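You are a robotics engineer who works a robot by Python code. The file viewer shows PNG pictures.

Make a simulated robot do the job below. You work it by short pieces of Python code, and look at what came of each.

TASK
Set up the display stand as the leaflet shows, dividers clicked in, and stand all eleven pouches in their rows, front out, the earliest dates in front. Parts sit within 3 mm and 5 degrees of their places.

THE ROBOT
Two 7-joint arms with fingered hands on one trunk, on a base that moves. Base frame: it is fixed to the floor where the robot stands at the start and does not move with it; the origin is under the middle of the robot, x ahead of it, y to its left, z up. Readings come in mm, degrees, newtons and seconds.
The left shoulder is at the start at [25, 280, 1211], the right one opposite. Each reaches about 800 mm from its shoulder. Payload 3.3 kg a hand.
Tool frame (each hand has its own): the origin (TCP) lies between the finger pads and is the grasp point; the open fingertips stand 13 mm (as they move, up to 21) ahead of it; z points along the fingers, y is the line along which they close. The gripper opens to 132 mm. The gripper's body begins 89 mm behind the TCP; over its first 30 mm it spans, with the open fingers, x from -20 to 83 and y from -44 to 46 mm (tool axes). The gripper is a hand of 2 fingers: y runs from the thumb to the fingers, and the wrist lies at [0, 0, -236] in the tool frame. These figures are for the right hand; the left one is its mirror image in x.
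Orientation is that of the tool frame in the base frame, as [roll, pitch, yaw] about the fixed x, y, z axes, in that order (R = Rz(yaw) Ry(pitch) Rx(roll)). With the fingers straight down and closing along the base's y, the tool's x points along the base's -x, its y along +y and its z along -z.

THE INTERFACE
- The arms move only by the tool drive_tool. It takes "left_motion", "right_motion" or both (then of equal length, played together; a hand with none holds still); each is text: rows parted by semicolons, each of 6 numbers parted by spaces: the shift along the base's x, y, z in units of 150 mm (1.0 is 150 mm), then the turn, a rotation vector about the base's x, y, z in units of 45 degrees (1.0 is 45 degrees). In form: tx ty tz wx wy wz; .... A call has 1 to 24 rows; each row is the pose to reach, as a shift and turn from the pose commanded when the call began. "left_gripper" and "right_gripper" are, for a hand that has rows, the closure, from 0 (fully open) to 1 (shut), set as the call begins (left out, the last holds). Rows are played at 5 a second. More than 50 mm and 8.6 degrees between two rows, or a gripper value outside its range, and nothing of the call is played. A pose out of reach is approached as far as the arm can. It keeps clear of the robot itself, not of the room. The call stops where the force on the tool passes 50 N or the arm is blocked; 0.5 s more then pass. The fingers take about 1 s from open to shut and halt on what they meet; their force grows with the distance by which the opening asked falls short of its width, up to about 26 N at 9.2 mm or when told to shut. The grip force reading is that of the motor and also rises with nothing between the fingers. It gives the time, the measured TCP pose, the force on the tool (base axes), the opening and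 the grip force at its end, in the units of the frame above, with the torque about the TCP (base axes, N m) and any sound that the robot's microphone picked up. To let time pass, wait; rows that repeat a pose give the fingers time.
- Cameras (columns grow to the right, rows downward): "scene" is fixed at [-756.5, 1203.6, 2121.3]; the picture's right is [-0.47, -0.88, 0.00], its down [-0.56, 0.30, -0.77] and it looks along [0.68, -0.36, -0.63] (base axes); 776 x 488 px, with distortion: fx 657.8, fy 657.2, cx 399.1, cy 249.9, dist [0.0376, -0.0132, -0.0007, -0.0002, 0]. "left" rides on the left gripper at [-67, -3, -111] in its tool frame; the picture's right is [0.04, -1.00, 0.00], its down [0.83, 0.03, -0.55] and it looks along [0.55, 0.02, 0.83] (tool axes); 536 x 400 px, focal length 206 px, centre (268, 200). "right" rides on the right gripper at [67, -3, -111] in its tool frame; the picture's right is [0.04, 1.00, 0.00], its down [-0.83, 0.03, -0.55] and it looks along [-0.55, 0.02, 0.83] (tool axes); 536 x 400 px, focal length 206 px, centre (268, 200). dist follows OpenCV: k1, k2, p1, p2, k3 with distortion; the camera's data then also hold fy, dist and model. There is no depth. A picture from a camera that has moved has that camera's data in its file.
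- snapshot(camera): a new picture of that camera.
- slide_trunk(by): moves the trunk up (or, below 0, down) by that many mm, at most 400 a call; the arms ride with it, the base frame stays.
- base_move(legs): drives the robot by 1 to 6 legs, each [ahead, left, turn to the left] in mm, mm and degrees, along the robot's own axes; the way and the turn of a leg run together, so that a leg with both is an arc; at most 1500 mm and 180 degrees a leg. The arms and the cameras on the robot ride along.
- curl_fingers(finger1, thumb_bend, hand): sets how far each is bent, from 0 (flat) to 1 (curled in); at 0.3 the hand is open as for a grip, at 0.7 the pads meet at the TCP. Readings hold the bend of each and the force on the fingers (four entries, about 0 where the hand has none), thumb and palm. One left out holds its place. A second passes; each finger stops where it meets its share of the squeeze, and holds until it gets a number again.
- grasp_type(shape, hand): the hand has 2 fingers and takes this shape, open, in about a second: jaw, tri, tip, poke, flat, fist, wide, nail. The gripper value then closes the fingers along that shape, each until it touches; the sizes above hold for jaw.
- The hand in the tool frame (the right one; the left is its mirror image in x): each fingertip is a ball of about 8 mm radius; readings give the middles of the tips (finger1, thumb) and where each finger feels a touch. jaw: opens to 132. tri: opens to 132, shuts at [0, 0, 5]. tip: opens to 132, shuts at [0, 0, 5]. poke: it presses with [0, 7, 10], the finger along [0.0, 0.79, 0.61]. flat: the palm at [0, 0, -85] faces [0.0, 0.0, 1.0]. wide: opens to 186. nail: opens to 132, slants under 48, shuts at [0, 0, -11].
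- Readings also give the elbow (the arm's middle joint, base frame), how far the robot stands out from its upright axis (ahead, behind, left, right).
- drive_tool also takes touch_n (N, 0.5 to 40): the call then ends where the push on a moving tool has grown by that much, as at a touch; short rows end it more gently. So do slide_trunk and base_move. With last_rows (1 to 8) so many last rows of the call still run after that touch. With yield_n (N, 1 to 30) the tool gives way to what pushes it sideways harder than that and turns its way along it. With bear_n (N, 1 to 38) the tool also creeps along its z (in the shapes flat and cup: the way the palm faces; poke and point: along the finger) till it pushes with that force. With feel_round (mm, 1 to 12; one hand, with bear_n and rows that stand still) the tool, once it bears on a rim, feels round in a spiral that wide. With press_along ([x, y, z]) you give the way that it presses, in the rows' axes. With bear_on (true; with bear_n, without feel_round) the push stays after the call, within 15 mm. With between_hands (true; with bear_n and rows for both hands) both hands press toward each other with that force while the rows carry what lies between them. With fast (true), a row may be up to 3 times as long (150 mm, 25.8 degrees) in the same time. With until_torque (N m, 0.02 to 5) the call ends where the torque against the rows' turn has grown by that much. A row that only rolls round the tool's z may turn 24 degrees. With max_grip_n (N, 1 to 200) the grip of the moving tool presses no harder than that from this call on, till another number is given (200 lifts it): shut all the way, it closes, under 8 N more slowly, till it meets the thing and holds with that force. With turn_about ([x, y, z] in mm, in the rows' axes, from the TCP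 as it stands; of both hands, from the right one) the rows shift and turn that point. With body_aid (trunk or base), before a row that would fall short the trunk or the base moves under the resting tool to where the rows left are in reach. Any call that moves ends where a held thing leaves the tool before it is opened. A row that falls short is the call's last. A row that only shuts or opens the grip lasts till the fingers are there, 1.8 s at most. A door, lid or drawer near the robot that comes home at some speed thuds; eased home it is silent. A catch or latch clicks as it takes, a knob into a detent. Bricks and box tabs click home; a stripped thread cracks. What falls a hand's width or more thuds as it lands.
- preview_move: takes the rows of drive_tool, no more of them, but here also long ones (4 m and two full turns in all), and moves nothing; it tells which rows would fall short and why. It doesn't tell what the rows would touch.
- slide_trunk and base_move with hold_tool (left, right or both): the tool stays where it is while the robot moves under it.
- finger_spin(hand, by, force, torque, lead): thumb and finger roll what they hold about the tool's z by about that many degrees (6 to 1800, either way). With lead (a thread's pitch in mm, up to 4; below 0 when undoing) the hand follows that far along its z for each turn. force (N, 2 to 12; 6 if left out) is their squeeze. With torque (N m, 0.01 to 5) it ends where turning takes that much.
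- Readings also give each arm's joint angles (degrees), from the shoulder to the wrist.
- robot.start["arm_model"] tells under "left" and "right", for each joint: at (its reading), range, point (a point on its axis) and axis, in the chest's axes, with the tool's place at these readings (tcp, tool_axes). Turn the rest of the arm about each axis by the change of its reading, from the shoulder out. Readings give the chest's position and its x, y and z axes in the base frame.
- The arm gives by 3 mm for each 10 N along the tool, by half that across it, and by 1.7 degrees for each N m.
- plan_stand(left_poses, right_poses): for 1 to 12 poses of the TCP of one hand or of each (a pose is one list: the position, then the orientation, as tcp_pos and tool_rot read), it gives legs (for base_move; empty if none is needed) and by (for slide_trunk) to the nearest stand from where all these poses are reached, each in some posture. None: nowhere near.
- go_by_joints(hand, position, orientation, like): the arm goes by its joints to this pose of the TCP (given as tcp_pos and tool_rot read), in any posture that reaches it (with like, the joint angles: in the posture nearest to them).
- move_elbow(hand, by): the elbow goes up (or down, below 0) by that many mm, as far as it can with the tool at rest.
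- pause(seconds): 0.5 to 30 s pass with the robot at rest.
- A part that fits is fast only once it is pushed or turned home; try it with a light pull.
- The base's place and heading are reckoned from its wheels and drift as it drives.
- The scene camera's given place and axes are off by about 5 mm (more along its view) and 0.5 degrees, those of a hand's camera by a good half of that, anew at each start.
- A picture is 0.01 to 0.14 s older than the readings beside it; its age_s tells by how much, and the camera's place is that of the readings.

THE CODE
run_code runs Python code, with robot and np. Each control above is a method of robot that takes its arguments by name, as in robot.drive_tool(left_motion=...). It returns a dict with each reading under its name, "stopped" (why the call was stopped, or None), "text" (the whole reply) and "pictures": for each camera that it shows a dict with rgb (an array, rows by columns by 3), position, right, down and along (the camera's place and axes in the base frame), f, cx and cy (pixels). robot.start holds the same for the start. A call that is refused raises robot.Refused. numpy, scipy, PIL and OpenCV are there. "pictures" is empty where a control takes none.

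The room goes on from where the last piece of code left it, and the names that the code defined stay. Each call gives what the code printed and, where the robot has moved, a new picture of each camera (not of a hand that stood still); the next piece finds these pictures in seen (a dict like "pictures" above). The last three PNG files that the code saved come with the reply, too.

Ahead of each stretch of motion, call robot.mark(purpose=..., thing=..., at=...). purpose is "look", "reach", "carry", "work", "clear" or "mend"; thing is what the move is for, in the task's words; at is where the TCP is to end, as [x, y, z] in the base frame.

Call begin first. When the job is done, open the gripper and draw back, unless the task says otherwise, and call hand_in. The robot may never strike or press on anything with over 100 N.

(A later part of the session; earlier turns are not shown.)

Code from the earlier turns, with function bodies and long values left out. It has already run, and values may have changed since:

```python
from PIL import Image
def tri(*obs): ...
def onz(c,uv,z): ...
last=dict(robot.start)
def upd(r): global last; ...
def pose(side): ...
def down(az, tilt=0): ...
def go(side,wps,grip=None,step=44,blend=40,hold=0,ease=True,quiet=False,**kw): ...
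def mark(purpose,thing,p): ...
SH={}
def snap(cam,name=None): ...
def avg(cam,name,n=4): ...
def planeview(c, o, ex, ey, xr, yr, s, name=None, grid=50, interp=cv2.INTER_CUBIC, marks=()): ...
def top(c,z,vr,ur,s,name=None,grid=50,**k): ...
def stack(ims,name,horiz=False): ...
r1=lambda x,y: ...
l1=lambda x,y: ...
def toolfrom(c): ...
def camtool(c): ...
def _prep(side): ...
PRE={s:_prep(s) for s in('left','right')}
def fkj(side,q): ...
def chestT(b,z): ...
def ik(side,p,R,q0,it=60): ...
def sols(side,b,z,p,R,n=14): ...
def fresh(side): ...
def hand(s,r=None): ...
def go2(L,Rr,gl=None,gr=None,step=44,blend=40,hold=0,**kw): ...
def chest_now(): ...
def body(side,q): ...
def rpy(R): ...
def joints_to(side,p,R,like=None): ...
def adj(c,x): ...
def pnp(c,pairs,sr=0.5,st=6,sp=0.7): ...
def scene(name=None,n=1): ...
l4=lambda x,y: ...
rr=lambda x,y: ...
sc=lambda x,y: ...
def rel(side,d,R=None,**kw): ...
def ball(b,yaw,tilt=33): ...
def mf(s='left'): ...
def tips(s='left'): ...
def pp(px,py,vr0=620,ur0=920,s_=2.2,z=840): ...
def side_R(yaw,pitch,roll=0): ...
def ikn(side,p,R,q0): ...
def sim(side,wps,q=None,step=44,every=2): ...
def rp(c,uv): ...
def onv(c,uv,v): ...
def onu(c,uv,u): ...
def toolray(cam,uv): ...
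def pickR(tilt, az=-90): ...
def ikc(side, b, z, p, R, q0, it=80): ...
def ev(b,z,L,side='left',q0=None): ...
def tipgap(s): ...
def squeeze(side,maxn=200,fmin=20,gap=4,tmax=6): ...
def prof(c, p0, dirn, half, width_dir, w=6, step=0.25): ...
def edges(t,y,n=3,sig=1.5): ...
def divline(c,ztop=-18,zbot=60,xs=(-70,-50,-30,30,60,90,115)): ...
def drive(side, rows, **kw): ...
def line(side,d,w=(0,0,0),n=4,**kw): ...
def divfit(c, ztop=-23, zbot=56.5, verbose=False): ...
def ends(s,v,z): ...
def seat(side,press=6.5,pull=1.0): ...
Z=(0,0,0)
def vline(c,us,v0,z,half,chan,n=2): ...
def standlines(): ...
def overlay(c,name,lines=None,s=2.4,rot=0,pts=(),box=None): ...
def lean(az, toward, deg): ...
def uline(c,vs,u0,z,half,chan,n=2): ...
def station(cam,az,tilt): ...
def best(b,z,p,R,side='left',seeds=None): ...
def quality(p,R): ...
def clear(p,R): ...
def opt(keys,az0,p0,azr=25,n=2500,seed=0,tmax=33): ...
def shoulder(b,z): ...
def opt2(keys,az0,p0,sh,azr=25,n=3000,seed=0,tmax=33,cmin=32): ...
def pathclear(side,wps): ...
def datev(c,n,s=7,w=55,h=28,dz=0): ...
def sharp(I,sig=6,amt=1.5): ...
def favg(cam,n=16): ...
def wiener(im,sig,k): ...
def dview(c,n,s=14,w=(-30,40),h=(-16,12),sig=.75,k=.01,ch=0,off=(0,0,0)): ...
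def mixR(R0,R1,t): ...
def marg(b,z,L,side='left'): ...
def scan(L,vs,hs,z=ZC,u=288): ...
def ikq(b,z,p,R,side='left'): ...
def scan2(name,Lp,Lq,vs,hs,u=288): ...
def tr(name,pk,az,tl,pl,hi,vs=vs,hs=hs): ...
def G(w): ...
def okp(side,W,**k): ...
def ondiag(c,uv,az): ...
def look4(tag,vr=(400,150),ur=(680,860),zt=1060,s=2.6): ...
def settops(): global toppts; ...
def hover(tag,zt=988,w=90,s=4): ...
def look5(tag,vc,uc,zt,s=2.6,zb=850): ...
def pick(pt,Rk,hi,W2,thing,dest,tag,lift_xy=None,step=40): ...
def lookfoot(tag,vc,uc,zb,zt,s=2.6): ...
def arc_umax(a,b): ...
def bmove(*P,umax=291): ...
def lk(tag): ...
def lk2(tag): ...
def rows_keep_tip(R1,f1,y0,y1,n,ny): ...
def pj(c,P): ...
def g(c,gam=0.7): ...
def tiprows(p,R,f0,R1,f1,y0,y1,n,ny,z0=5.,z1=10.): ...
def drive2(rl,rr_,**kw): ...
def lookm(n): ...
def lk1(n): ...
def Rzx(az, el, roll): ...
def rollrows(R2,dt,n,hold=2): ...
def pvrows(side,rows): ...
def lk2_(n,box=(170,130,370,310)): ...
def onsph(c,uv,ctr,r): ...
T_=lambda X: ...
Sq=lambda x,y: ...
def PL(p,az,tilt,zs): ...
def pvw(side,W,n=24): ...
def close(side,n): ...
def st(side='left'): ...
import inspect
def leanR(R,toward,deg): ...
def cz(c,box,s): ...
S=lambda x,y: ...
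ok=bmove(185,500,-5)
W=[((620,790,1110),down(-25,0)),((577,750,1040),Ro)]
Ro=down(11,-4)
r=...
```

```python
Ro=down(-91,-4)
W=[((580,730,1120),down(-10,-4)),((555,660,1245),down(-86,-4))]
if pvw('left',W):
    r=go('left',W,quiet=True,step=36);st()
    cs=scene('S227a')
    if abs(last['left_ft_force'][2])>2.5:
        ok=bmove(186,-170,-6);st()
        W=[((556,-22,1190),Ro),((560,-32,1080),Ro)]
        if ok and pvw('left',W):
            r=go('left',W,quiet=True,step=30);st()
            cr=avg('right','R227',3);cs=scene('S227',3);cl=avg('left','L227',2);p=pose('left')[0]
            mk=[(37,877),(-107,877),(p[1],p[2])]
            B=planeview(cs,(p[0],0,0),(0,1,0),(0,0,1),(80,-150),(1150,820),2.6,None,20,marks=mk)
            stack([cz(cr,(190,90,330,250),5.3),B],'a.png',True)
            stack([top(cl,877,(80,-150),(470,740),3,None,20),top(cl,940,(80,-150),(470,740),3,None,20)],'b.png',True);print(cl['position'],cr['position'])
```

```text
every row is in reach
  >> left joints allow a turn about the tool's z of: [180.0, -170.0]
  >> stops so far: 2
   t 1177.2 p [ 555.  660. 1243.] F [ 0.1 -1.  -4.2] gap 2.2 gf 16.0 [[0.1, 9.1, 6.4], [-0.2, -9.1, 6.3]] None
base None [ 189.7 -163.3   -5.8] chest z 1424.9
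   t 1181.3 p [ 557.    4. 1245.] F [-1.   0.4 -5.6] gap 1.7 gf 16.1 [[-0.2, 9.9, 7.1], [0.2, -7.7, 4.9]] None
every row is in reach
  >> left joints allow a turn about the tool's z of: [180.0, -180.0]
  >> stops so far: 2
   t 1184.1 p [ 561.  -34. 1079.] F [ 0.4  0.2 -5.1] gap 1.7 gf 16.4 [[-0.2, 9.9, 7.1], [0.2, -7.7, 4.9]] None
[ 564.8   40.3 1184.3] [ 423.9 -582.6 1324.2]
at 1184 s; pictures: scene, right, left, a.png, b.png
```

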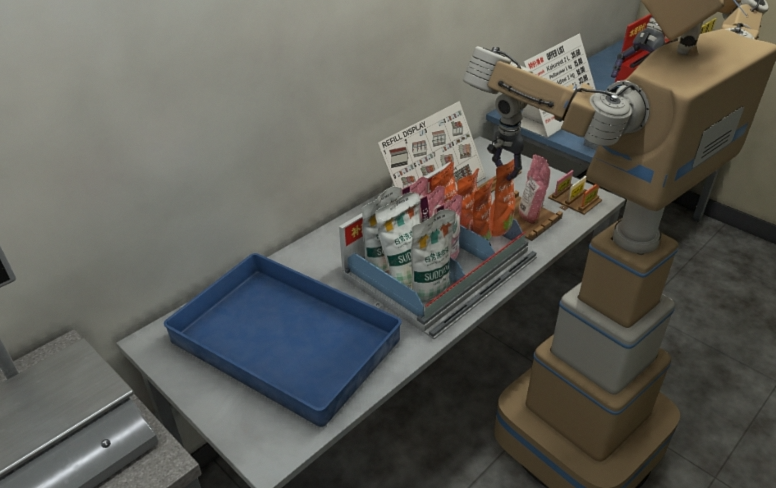

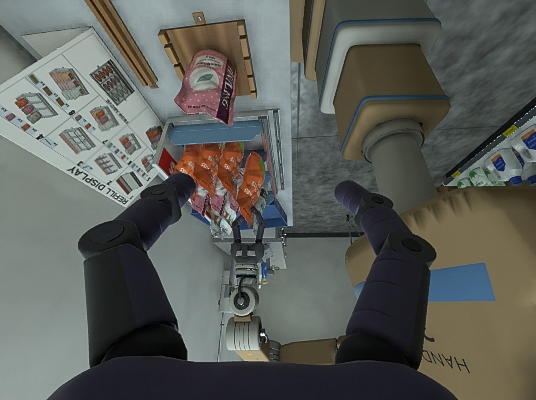

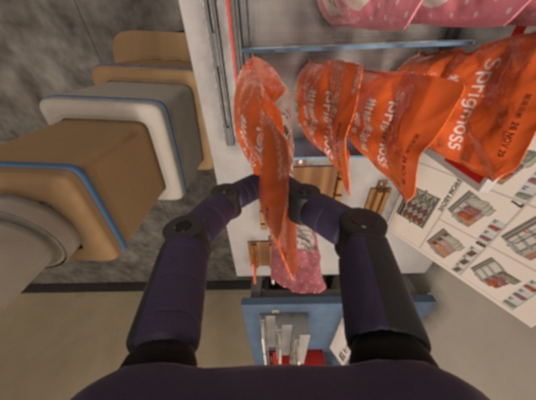

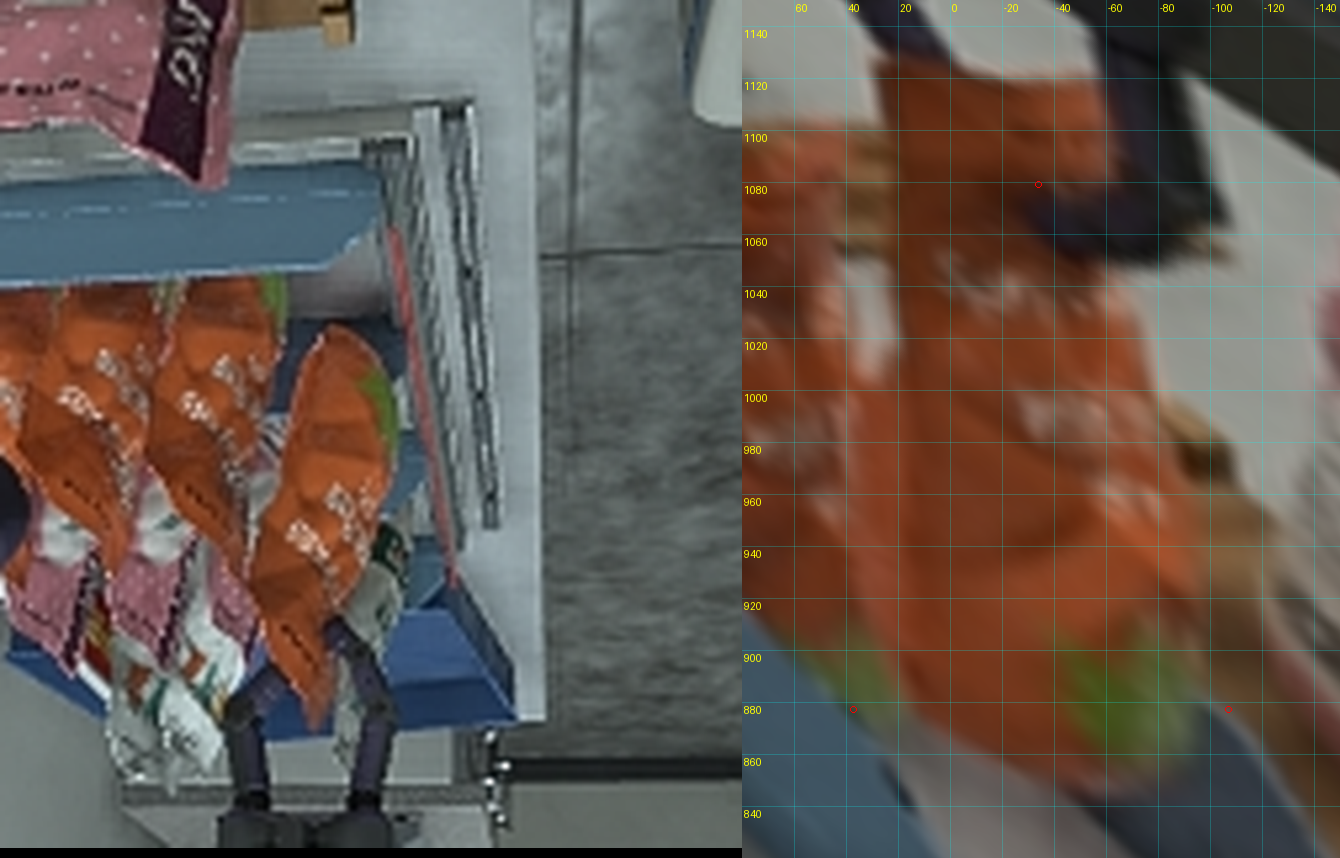

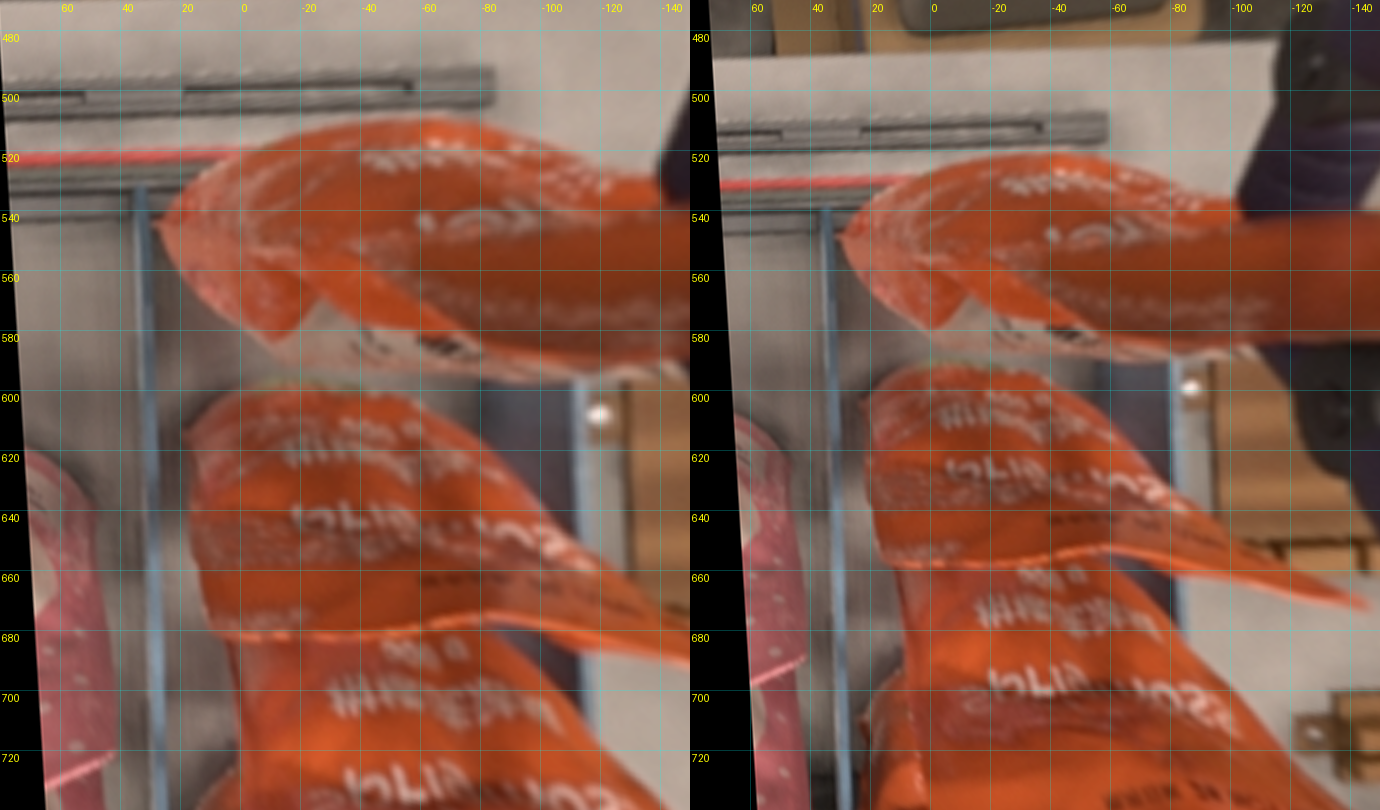

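```python
print(onz(cr,(252.1,150.8),892).round())
Ro=down(-92,-4)
r=go('left',[((570,-45,1077),Ro),((573,-45,1055),Ro),((573,-45,1005),Ro)],step=12,quiet=True,touch_n=3.2);st()
if not r['stopped']:
    r=drive('left',[((0,0,-4*k),Z) for k in range(1,11)],touch_n=3);st()
    r=upd(robot.pause(seconds=0.5));st()
cr=avg('right','R228',2);cs=scene('S228',2)
stack([cz(cr,(190,90,330,250),5.5),cz(cs,(440,140,560,280),6.3)],'a.png',True);
```

```text
[554. -83. 892.]
  >> left joints allow a turn about the tool's z of: [170.0, -190.0]
  >> stops so far: 2
   t 1187.8 p [ 575.  -44. 1005.] F [-0.2  0.5 -4.7] gap 0.5 gf 15.9 [[0.0, 8.3, 6.9], [-0.4, -8.2, 5.9]] None
  >> left joints allow a turn about the tool's z of: [170.0, -190.0]
  >> stops so far: 2
  >> stopped in row 5 (left hand): the force on the tool changed by as much as was asked; the commanded pose now lies on the row's line, as far along as the tool got
t 1189.5 stopped: stopped in row 5 (left hand): the force on the tool changed by as much as was asked; the commanded pose now lies on the row's line, as far along as the tool got {}
left p [573.7 -43.9 994.3] z [0.003, -0.066, -0.998] x [-0.037, -0.997, 0.066] F [-0.5  1.2  0.1] M [0.04, 0.02, 0.02] w 0.0 gf 16.7 
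   q [89.6, 15.8, -123.5, 93.6, -52.5, -2.2, -9.2] elbow [ 528.5  143.  1414.3]
   t 1189.5 p [574. -44. 994.] F [-0.5  1.2  0.1] gap -2.1 gf 16.7 [[0.1, 11.1, 7.4], [-0.3, -2.2, 3.3]] stopped in row 5 (left hand): the force on the tool changed by as much as was asked; the commanded pose now lies on the row's line, as far along as the tool got
   t 1190.0 p [574. -44. 995.] F [-0.4  0.9 -1. ] gap -2.1 gf 16.9 [[0.1, 11.1, 7.4], [-0.3, -2.2, 3.3]] None
at 1191 s; pictures: scene, left, a.png
```

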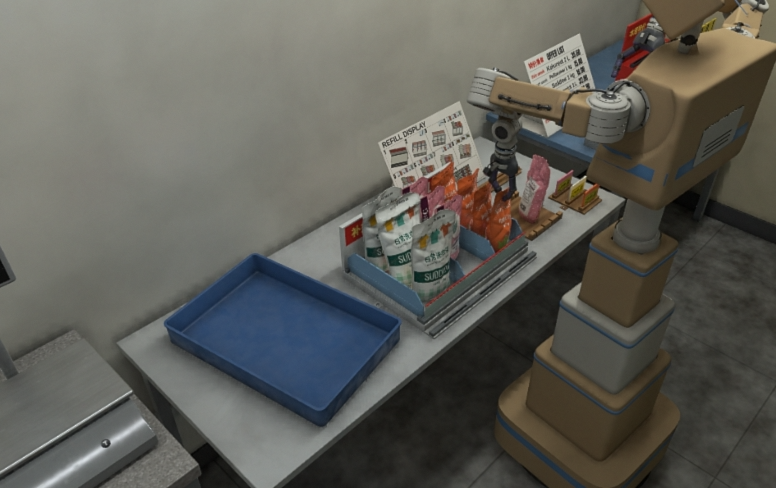

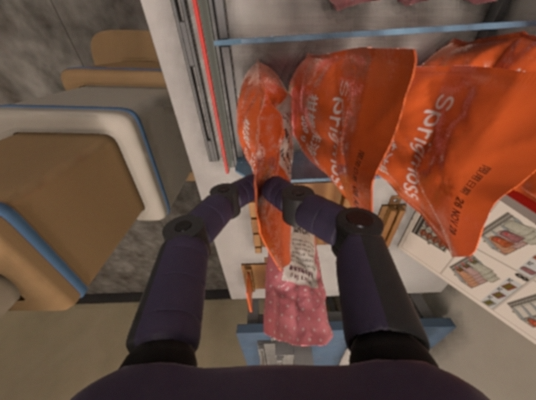

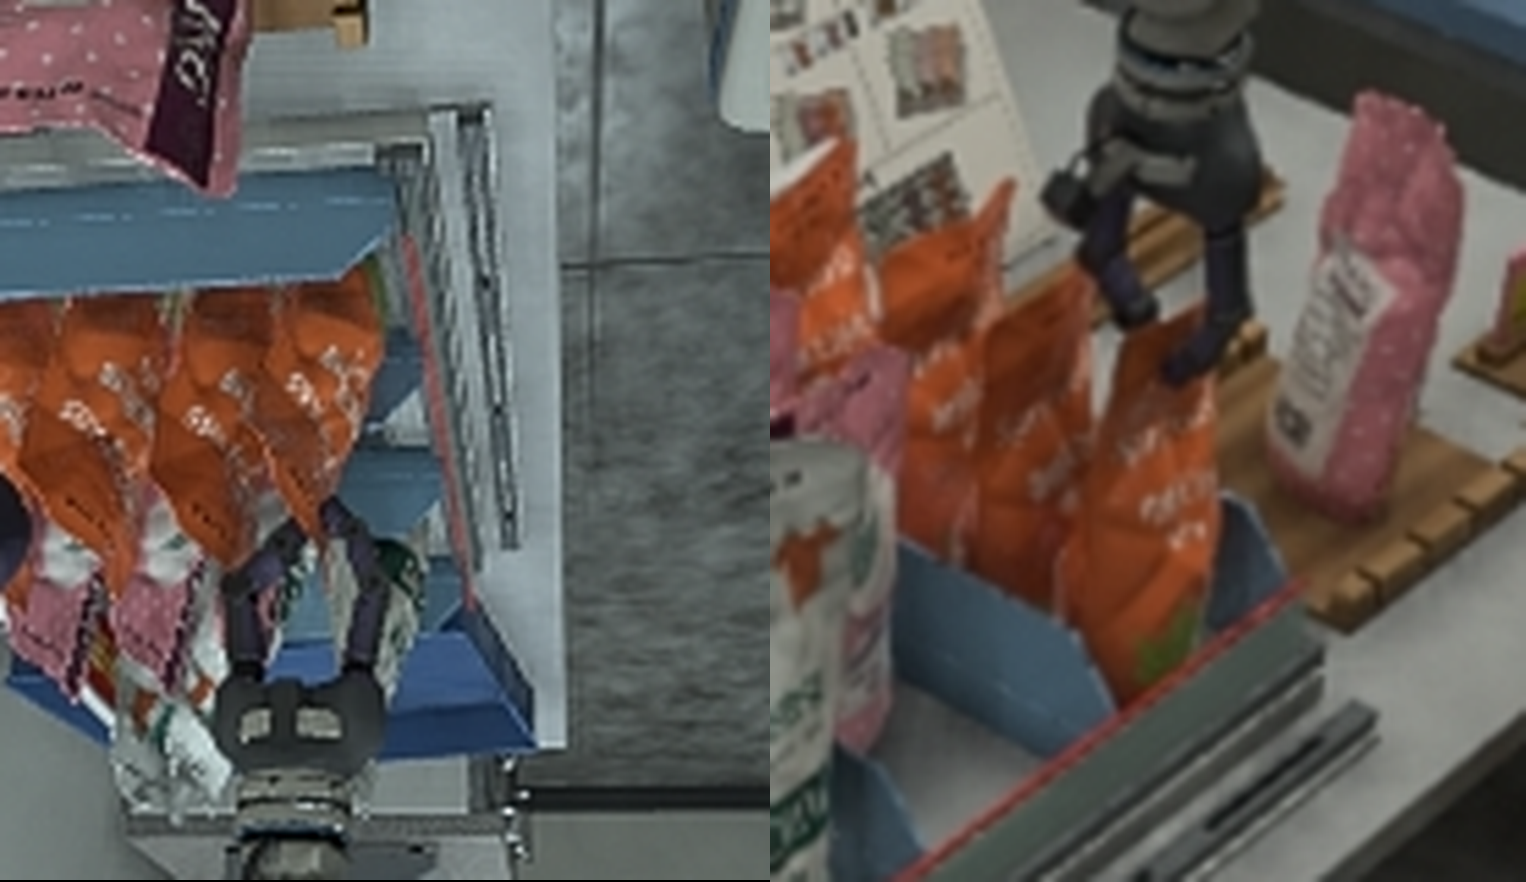

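```python
mark('clear','orange pouch 05 APR 28 (last)',(570,-40,1090))
r=drive('left',[((0,0,-1),Z),((0,0,-1),Z),((-1,0,0),Z),((-2,0,2),Z),((-3,0,4),Z)],left_gripper=G(44));st()
cl=snap('left','L229a')
if tipgap('left')>38 and np.linalg.norm(last['left_ft_force'])<2:
    r=go('left',[((568,-44,1040),Ro),((566,-10,1095),Ro)],step=24,quiet=True);st()
cr=avg('right','R229',2);cs=scene('S229',2);cl=avg('left','L229',2)
stack([cz(cr,(170,20,310,220),4.5),cz(cs,(440,140,620,280),6.3)],'a.png',True);
stack([top(cl,1012,(200,-150),(480,830),2.4,None,20),top(cl,850,(200,-150),(480,830),2.4,None,20)],'b.png',True);print(cl['position'])
```

```text
>> left joints allow a turn about the tool's z of: [170.0, -190.0]
  >> stops so far: 2
t 1192.1 stopped: None {}
left p [570.1 -43.5 997.2] z [0.004, -0.072, -0.997] x [-0.035, -0.997, 0.071] F [-0.4  0.1  0. ] M [0.0, -0.03, -0.03] w 44.7 gf 0.2 
   q [90.1, 16.3, -123.2, 95.1, -52.9, -2.7, -8.4] elbow [ 529.8  141.4 1413.8]
   t 1192.1 p [570. -43. 997.] F [-0.4  0.1  0. ] gap 44.3 gf 0.2 [[0.4, 29.6, 5.3], [0.2, -30.7, 5.6]] None
  >> left joints allow a turn about the tool's z of: [170.0, -180.0]
  >> stops so far: 2
   t 1194.1 p [ 566.  -10. 1096.] F [ 0.1 -0.3  0.4] gap 44.3 gf 0.1 [[0.4, 29.6, 5.3], [0.2, -30.7, 5.6]] None
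[ 571.    62.9 1201.9]
at 1194 s; pictures: scene, left, a.png, b.png
```

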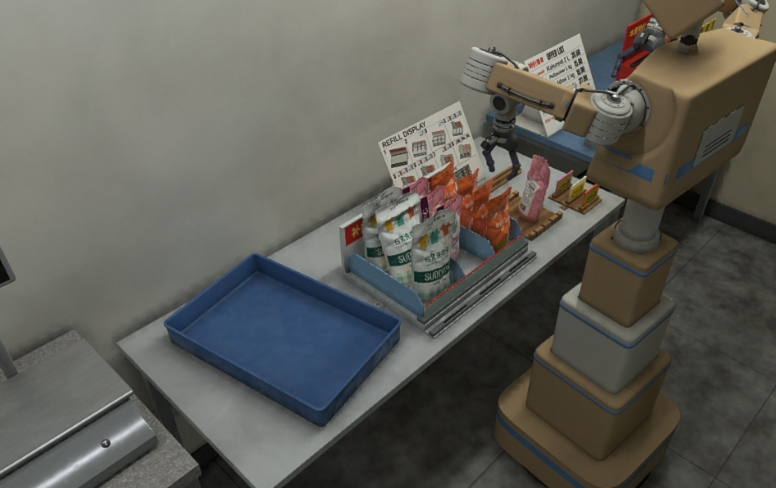

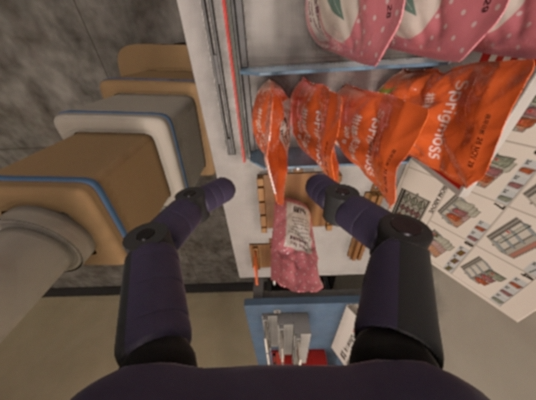

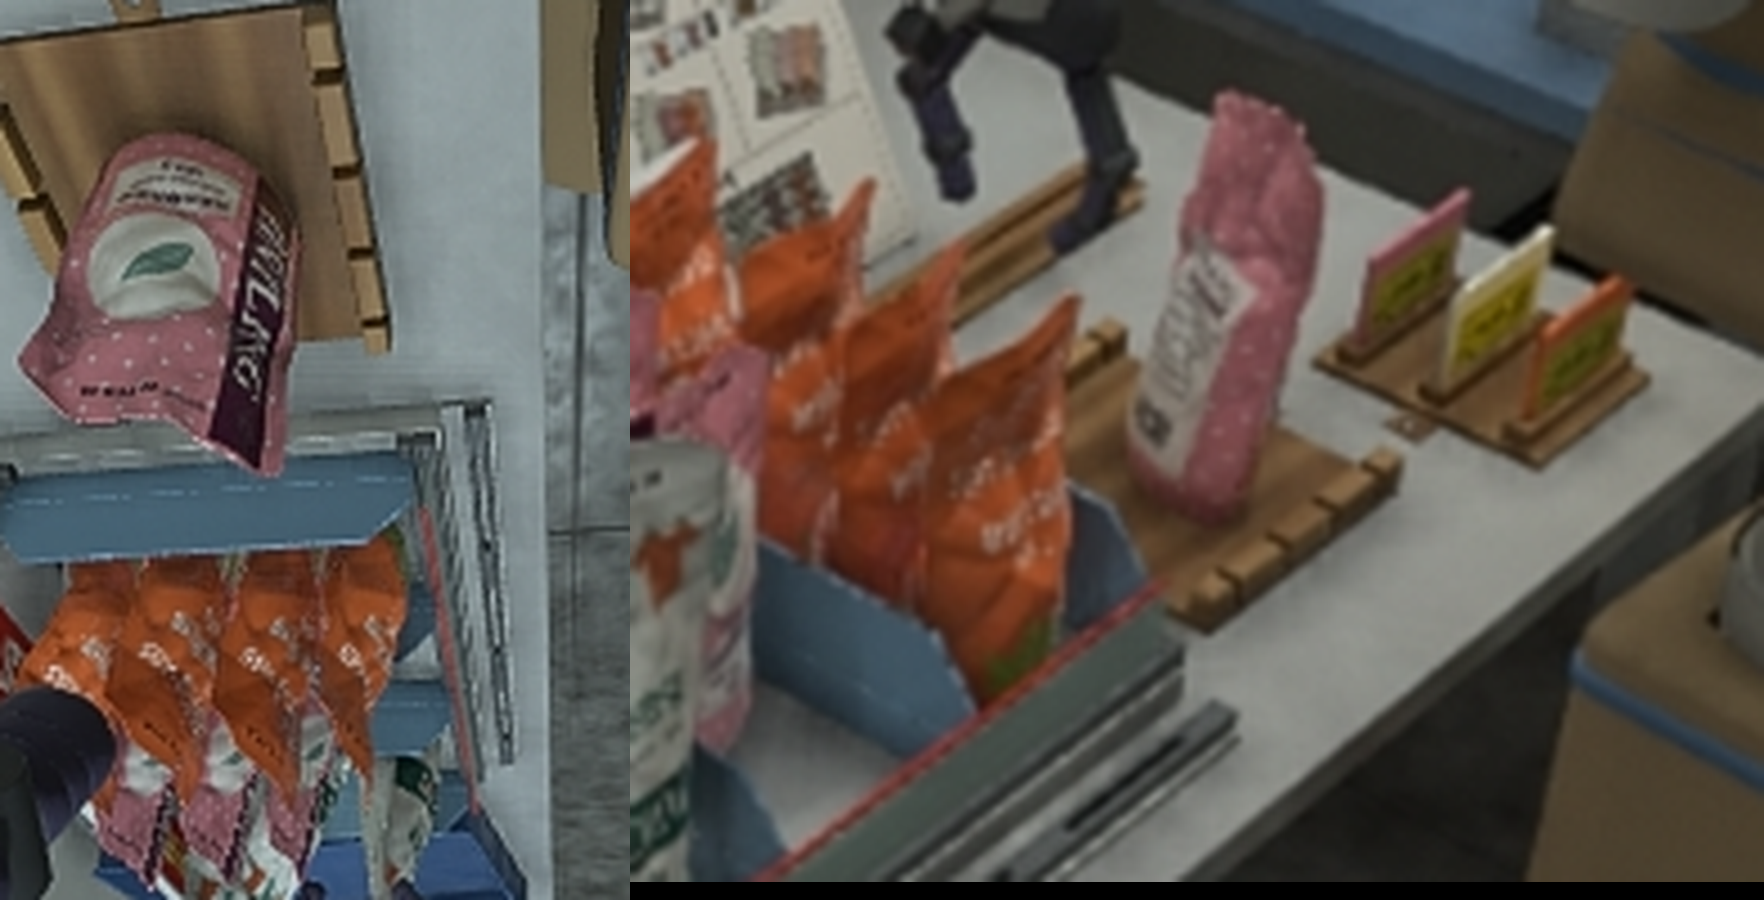

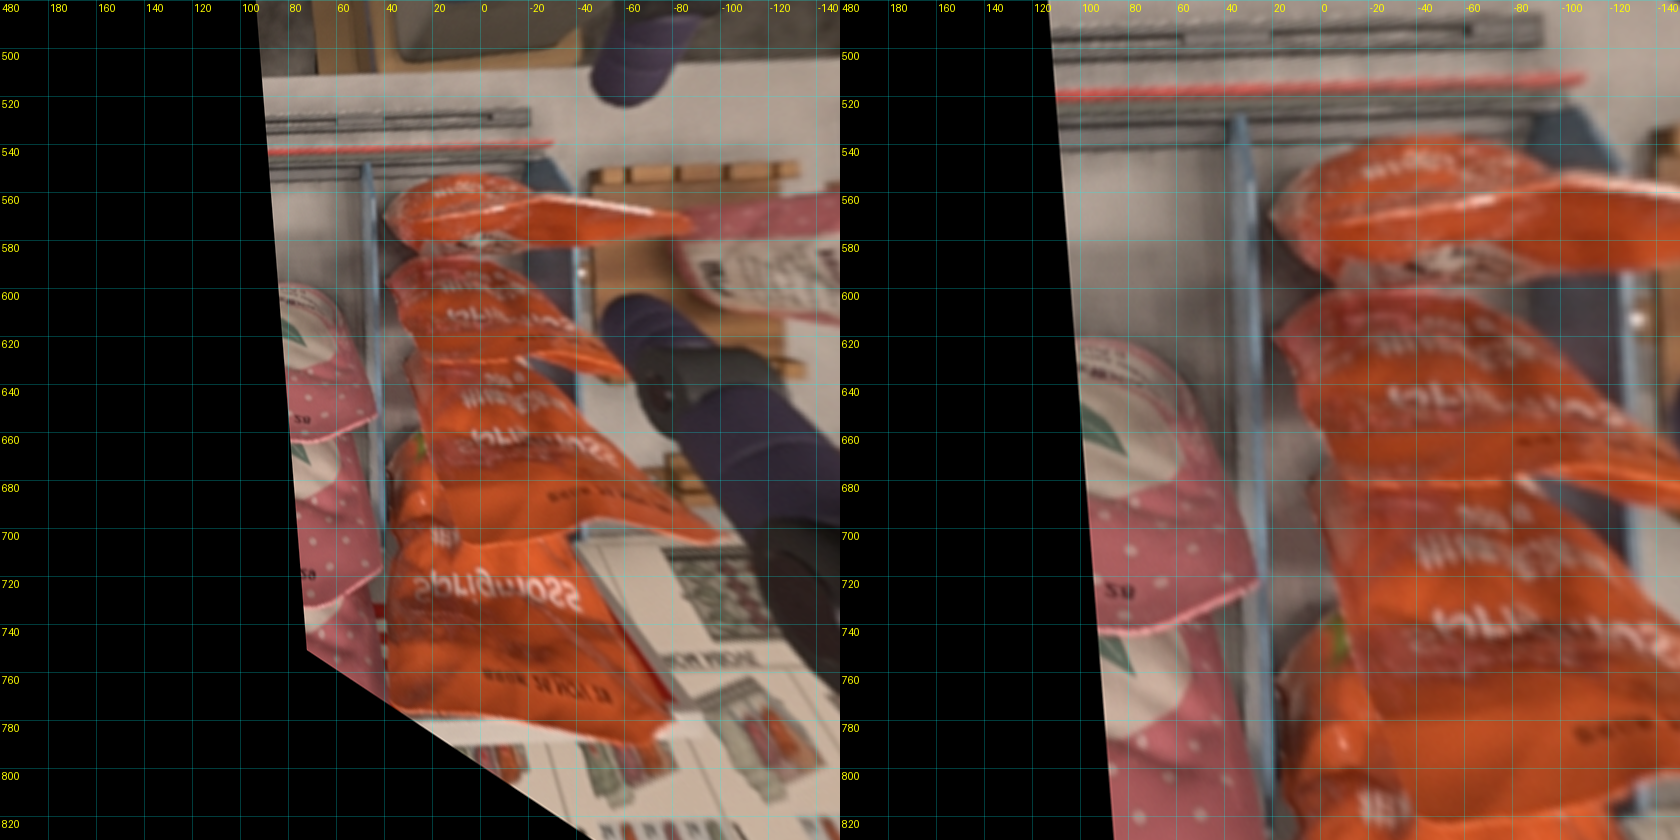

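```python
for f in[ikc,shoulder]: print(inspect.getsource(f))
print(last['right_joint angles'],last['left_joint angles'],pose('right'),last['chest position'])
m=robot.start['arm_model']
for s in('left','right'):
    print(s,[(j['range']) for j in (m[s]['joints'] if isinstance(m[s],dict) and 'joints' in m[s] else m[s])] if True else '')
stack([cz(cr,(165,35,255,135),9),cz(cl,(250,190,340,300),8.2)],'a.png',True);
```

```text
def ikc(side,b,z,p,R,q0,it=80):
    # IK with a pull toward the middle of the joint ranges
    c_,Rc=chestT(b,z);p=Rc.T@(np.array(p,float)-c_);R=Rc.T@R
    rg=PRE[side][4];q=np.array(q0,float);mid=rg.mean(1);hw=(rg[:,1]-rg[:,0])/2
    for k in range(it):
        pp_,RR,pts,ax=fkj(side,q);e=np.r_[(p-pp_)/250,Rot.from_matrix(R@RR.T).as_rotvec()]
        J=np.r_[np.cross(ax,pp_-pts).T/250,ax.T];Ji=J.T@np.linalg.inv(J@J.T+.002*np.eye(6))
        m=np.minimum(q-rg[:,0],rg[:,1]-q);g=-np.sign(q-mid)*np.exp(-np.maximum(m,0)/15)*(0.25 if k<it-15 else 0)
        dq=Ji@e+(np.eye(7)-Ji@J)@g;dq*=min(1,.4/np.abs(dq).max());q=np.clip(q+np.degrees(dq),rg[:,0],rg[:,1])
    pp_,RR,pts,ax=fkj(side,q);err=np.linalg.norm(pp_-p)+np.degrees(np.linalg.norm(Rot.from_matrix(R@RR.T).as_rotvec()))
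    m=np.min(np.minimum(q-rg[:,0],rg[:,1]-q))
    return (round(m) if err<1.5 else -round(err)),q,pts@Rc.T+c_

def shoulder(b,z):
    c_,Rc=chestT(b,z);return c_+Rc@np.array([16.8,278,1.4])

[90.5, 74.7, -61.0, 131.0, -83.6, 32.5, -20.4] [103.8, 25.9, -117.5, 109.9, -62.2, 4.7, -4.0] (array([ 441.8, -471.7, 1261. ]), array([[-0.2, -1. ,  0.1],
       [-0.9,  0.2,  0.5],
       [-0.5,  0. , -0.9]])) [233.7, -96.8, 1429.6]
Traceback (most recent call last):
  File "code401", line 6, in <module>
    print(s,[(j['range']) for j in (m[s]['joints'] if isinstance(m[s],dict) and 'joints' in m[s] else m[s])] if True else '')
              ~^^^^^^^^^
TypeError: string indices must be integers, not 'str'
at 1194 s; pictures: none, as the robot has not moved
```

```python
print(PRE['left'][4].T,PRE['right'][4].T,sep='\n')
stack([cz(cr,(165,35,255,135),9),cz(cl,(250,190,340,300),8.2)],'a.png',True);
```

```text
[[ -66.  -23. -147.    2.  -84. -115. -172.]
 [ 170.  147.  147.  144.   84.  115.  172.]]
[[ -66.  -23. -147.    2.  -84. -115. -172.]
 [ 170.  147.  147.  144.   84.  115.  172.]]
at 1194 s; pictures: a.png
```

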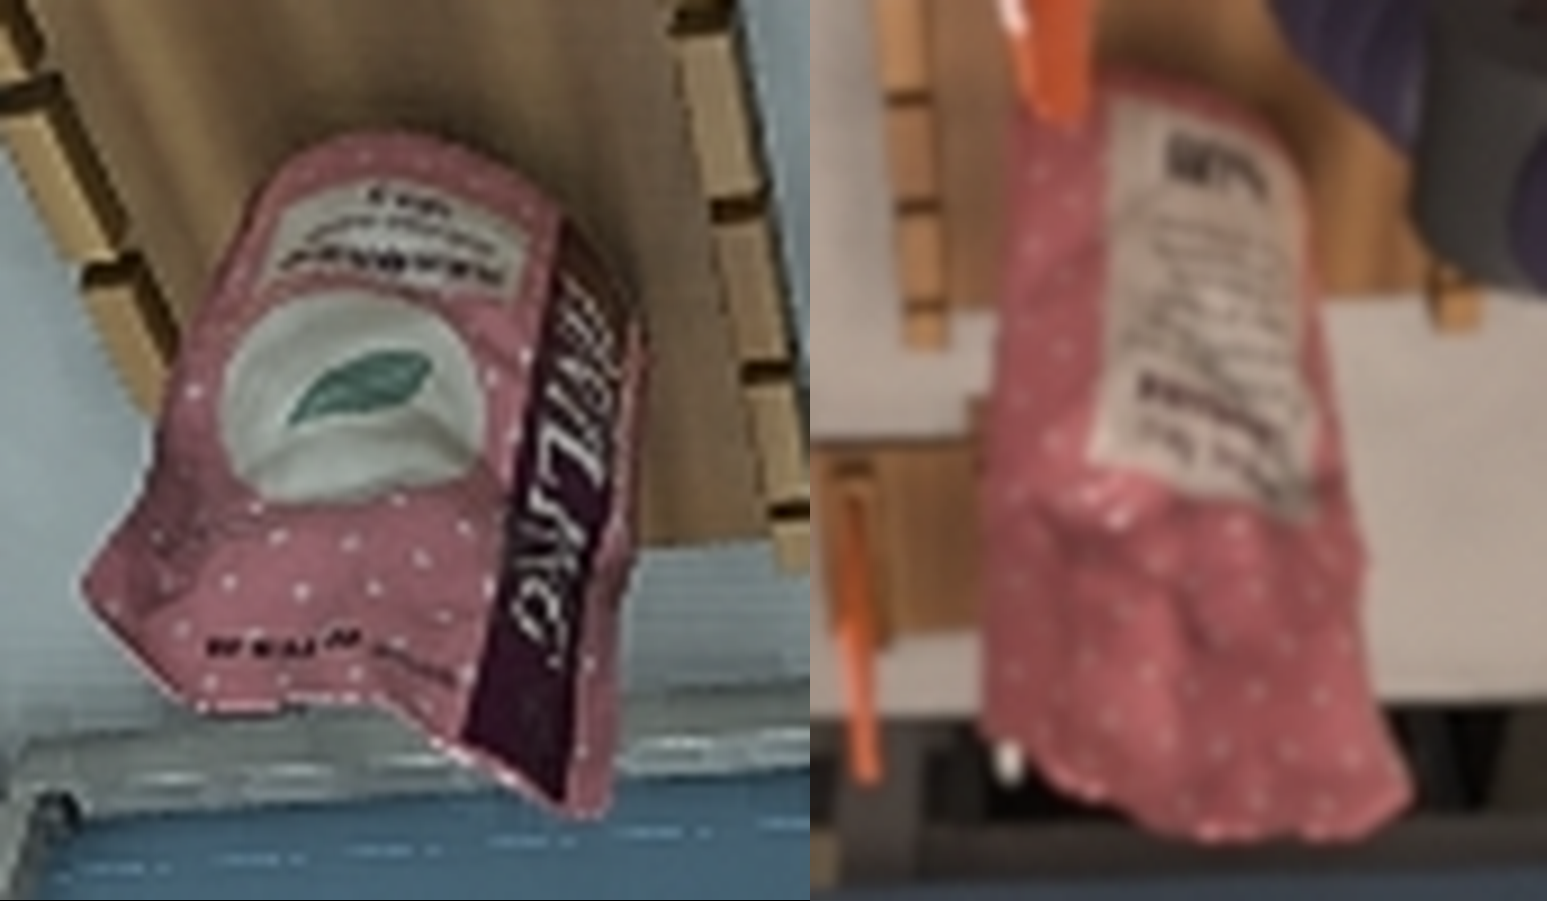

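```python
Rr=lambda x,y:(165+x/9-.5,35+y/9-.5);Ll=lambda x,y:(250+(x-810)/8.2-.5,190+y/8.2-.5)
for nm,a,b in[('near',(600,815),(985,725)),('mid1',(370,697),(1200,835)),('mid2',(200,712),(1355,838)),('far',(82,585),(1412,795))]:
    X,res=tri((cr,Rr(*a)),(cl,Ll(*b)));print(nm,X.round(),res)
print('foot front',onz(cr,Rr(390,133),785).round(),'foot back',onz(cl,Ll(1150,70),785).round())
Mv=np.diag([1,-1,1.]);Mx=np.diag([-1,1,1.])
def margR(b,z,L): return marg((b[0],-b[1],-b[2]),z,[(Mv@np.array(p,float),Mv@R@Mx) for p,R in L])
vs=[-200,-160,-120,-80,-40,0,40];vq=[120,160,200,240,280,320]
for azp,azq in((-20,-90),(160,90)):
  for u in(190,240):
    Lp=PL((600,-298),azp,0,(935,1050,1100));Lq=PL((578,108),azq,0,(957,1064,1200))
    print('az',azp,'u',u,vs,vq)
    for h in(-6,6,18,30):
        f=lambda L,V:' '.join(('%3d'%m if m>=0 else '  .') for m in [margR((u,v,h),1428,L) for v in V])
        print('  h %4d'%h,f(Lp,vs),' | ',f(Lq,vq))
```

```text
near [ 551. -279.  987.] [1.4 1.4]
mid1 [ 595. -320.  991.] [3. 3.]
mid2 [ 632. -322.  992.] [2. 2.]
far [ 652. -341.  972.] [0.7 0.7]
foot front [ 615. -330.  785.] foot back [ 605. -251.  785.]
az -20 u 190 [-200, -160, -120, -80, -40, 0, 40] [120, 160, 200, 240, 280, 320]
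  h   -6   8  17  22  22  21  20  19  |    .   4  13  21  23  22
  h    6  23  22  21  20  19  17  15  |   15  22  23  23  21  19
  h   18  22  20  18  16  13  10   6  |   23  23  21  19  15  12
  h   30  17  13  10   7   1   0  10  |   21  14   8   3   .   .
az -20 u 240 [-200, -160, -120, -80, -40, 0, 40] [120, 160, 200, 240, 280, 320]
  h   -6  17  23  23  23  22  20  19  |    2  11  18  22  23  23
  h    6  23  23  22  20  18  16  13  |   17  22  23  22  18  15
  h   18  20  15  12   9   9   7   2  |   23  19  12   7   2   .
  h   30   6   1   .   .   .   .   3  |   12   4   .   .   .   .
az 160 u 190 [-200, -160, -120, -80, -40, 0, 40] [120, 160, 200, 240, 280, 320]
  h   -6   8  17  22  22  21  20  19  |    .   .   .   .   .  10
  h    6  23  22  21  20  19  17  15  |    0   0   .   .   .   0
  h   18  21  20  18  16  13  10   6  |    5   3   0   0   .   .
  h   30  17  13  10   7   1   0  10  |   10   7   3   .   .   .
az 160 u 240 [-200, -160, -120, -80, -40, 0, 40] [120, 160, 200, 240, 280, 320]
  h   -6  17  23  23  22  21  20  19  |    .   0   .   .   .   0
  h    6  23  23  22  20  18  16  13  |    4   3   1   0   .   .
  h   18  20  15  12   9   9   7   2  |   11   9   6   1   .   .
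  h   30   6   1   .   .   .   .   3  |   12   4   .   .   .   .
at 1194 s; pictures: none, as the robot has not moved
```

```python
Rk=leanR(down(-25,0),245,6)
WR=[((560,-370,1140),down(-55,8)),((600,-320,1045),Rk)]
WL=[((520,70,1240),down(-95,5))]
print(pvw('right',WR),pvw('left',WL))
```

```text
every row is in reach
every row is in reach
True True
at 1194 s; pictures: scene
```

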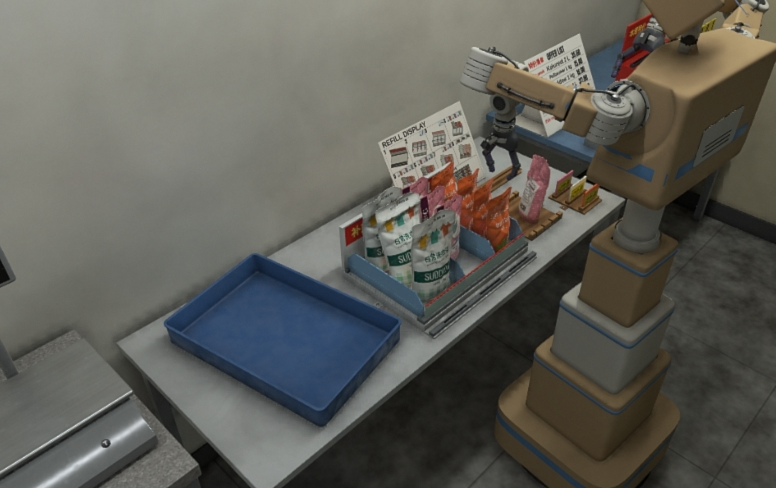

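```python
mark('reach','pink pouch 22 FEB 28 (last)',(603,-310,932))
r=go2(WL,WR,gr=G(64));st('right')
def hoverR(tag,zt=988,w=90,s=4):
    c=avg('right','R'+tag,3);p,R=pose('right')
    A=Image.fromarray(c['rgb']).resize((964,720),Image.LANCZOS)
    B=top(c,zt,(p[1]+w,p[1]-w),(p[0]-w,p[0]+w),s,None,grid=10,marks=[(p[1],p[0])])
    stack([A,B],'a.png',True);print('cam',c['position']);return c
cr=hoverR('230',988,100,3.6)
```

```text
>> left joints allow a turn about the tool's z of: [170.0, -170.0]
  >> right joints allow a turn about the tool's z of: [270.0, -100.0]
  >> stops so far: 2
t 1198.0 stopped: None {}
left p [ 521.3   68.6 1240.4] z [-0.0, 0.082, -0.997] x [-0.083, -0.993, -0.082] F [-0.8  1.  -0.1] M [-0.01, -0.01, -0.03] w 44.7 gf 0.0 
   q [135.9, 33.1, -119.8, 128.3, -70.2, 28.0, 0.0] elbow [ 441.   233.1 1603.6]
right p [ 600.  -318.5 1045.6] z [0.045, 0.096, -0.994] x [0.907, -0.421, 0.0] F [ 0.1 -0.7  0.4] M [-0.0, -0.04, -0.02] w 64.3 gf 0.0 
   q [95.7, 8.1, -120.6, 82.4, -54.8, 8.5, -84.9] elbow [ 468.9 -492.8 1441.5]
   t 1198.0 p [ 600. -319. 1046.] F [ 0.1 -0.7  0.4] gap 65.0 gf 0.0 [[-0.1, 40.2, 6.0], [0.7, -40.8, 5.2]] None
cam [ 656.  -355.1 1155.1]
at 1198 s; pictures: scene, right, left, a.png
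```

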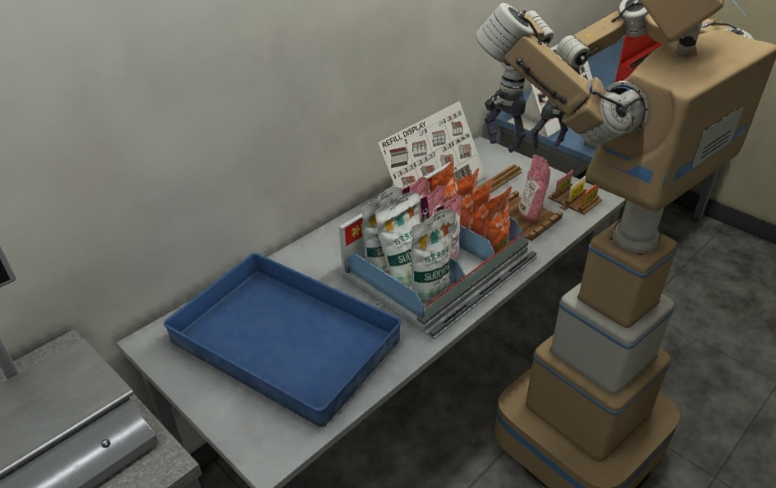

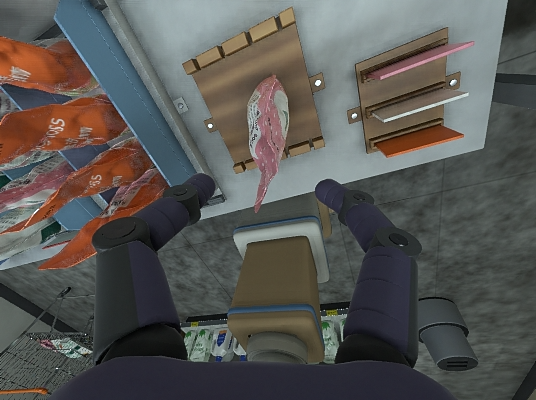

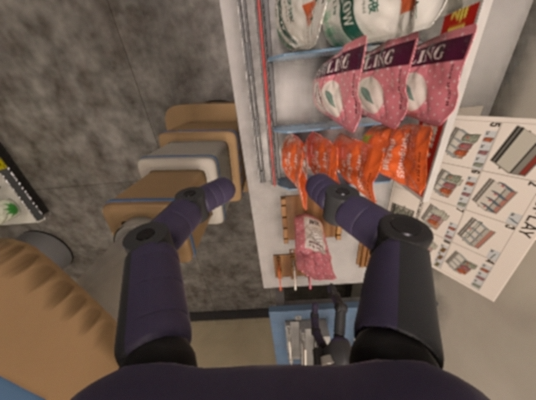

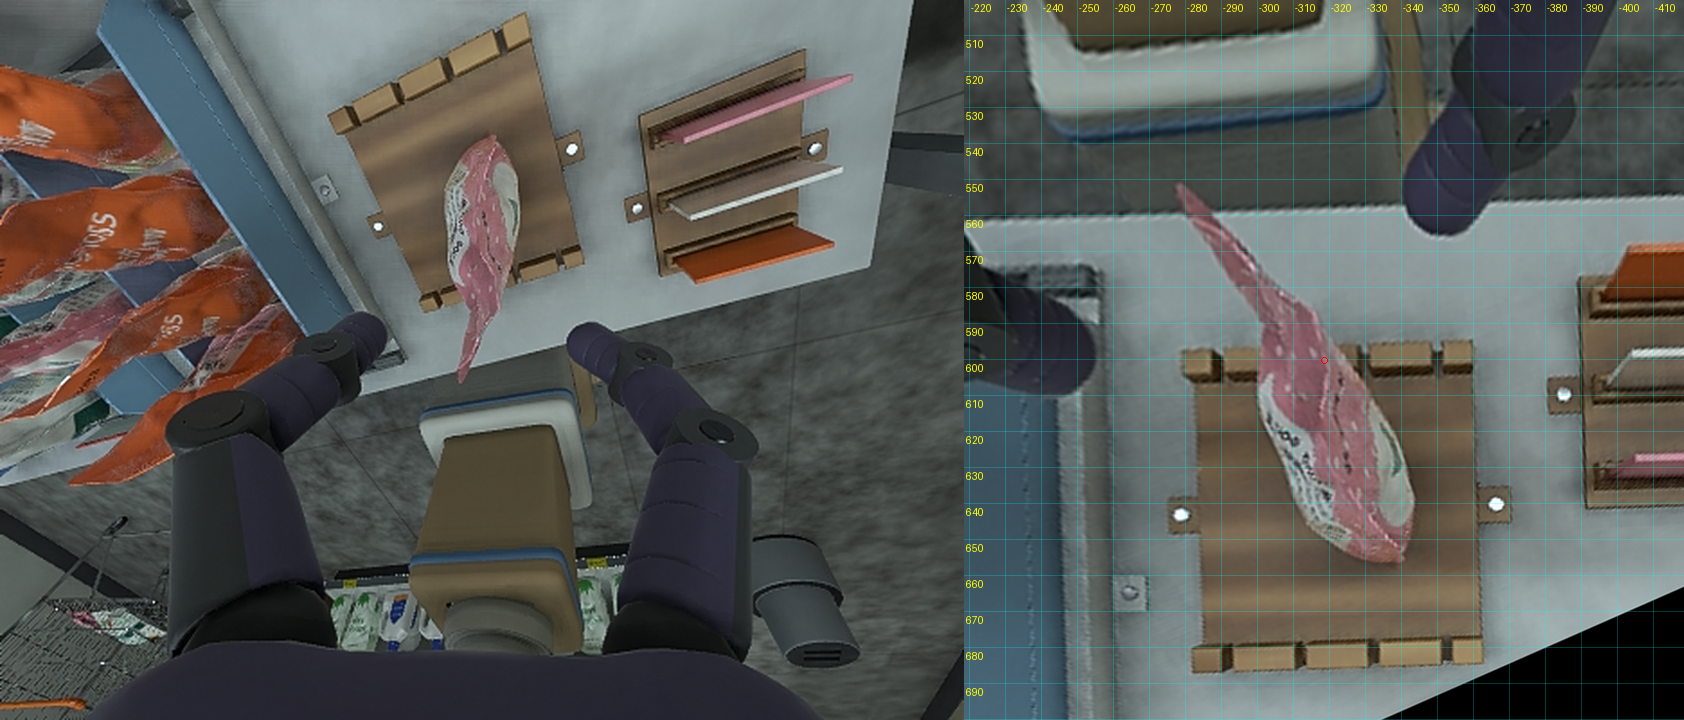

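```python
Rk=leanR(down(-25,0),245,7)
r=go('right',[((603,-313,1005),Rk),((606,-304,930),Rk)],step=20,quiet=True,touch_n=3);st('right')
if not r['stopped']:
    snap('right','R231')
    close('right',17)
    mark('carry','pink pouch 22 FEB 28 (last)',(580,104,957))
    r=go('right',[((605,-302,985),leanR(down(-25,0),245,2))],step=14,quiet=True);st('right')
    cs=scene('S231');stack([cz(cs,(470,100,600,250),5),cz(SH['R231'],(100,0,436,400),1.9)],'a.png',True)
```

```text
>> right joints allow a turn about the tool's z of: [360.0, -90.0]
  >> stops so far: 2
   t 1203.1 p [ 603. -304.  928.] F [-0.8  0.5  0.5] gap 65.0 gf 0.0 [[-0.1, 40.2, 6.0], [0.7, -40.8, 5.2]] None
closed 1205.5 gap 0.1 gf 17.1 [[0.2, 7.5, 5.1], [-0.3, -8.6, 4.8]] [-0.  -0.4  0.4]
  >> right joints allow a turn about the tool's z of: [290.0, -100.0]
  >> stops so far: 2
   t 1207.3 p [ 608. -303.  987.] F [ 0.6  0.9 -5.6] gap 0.6 gf 17.0 [[0.6, 5.3, 3.6], [-0.1, -11.2, 5.5]] None
at 1207 s; pictures: scene, right, a.png
```

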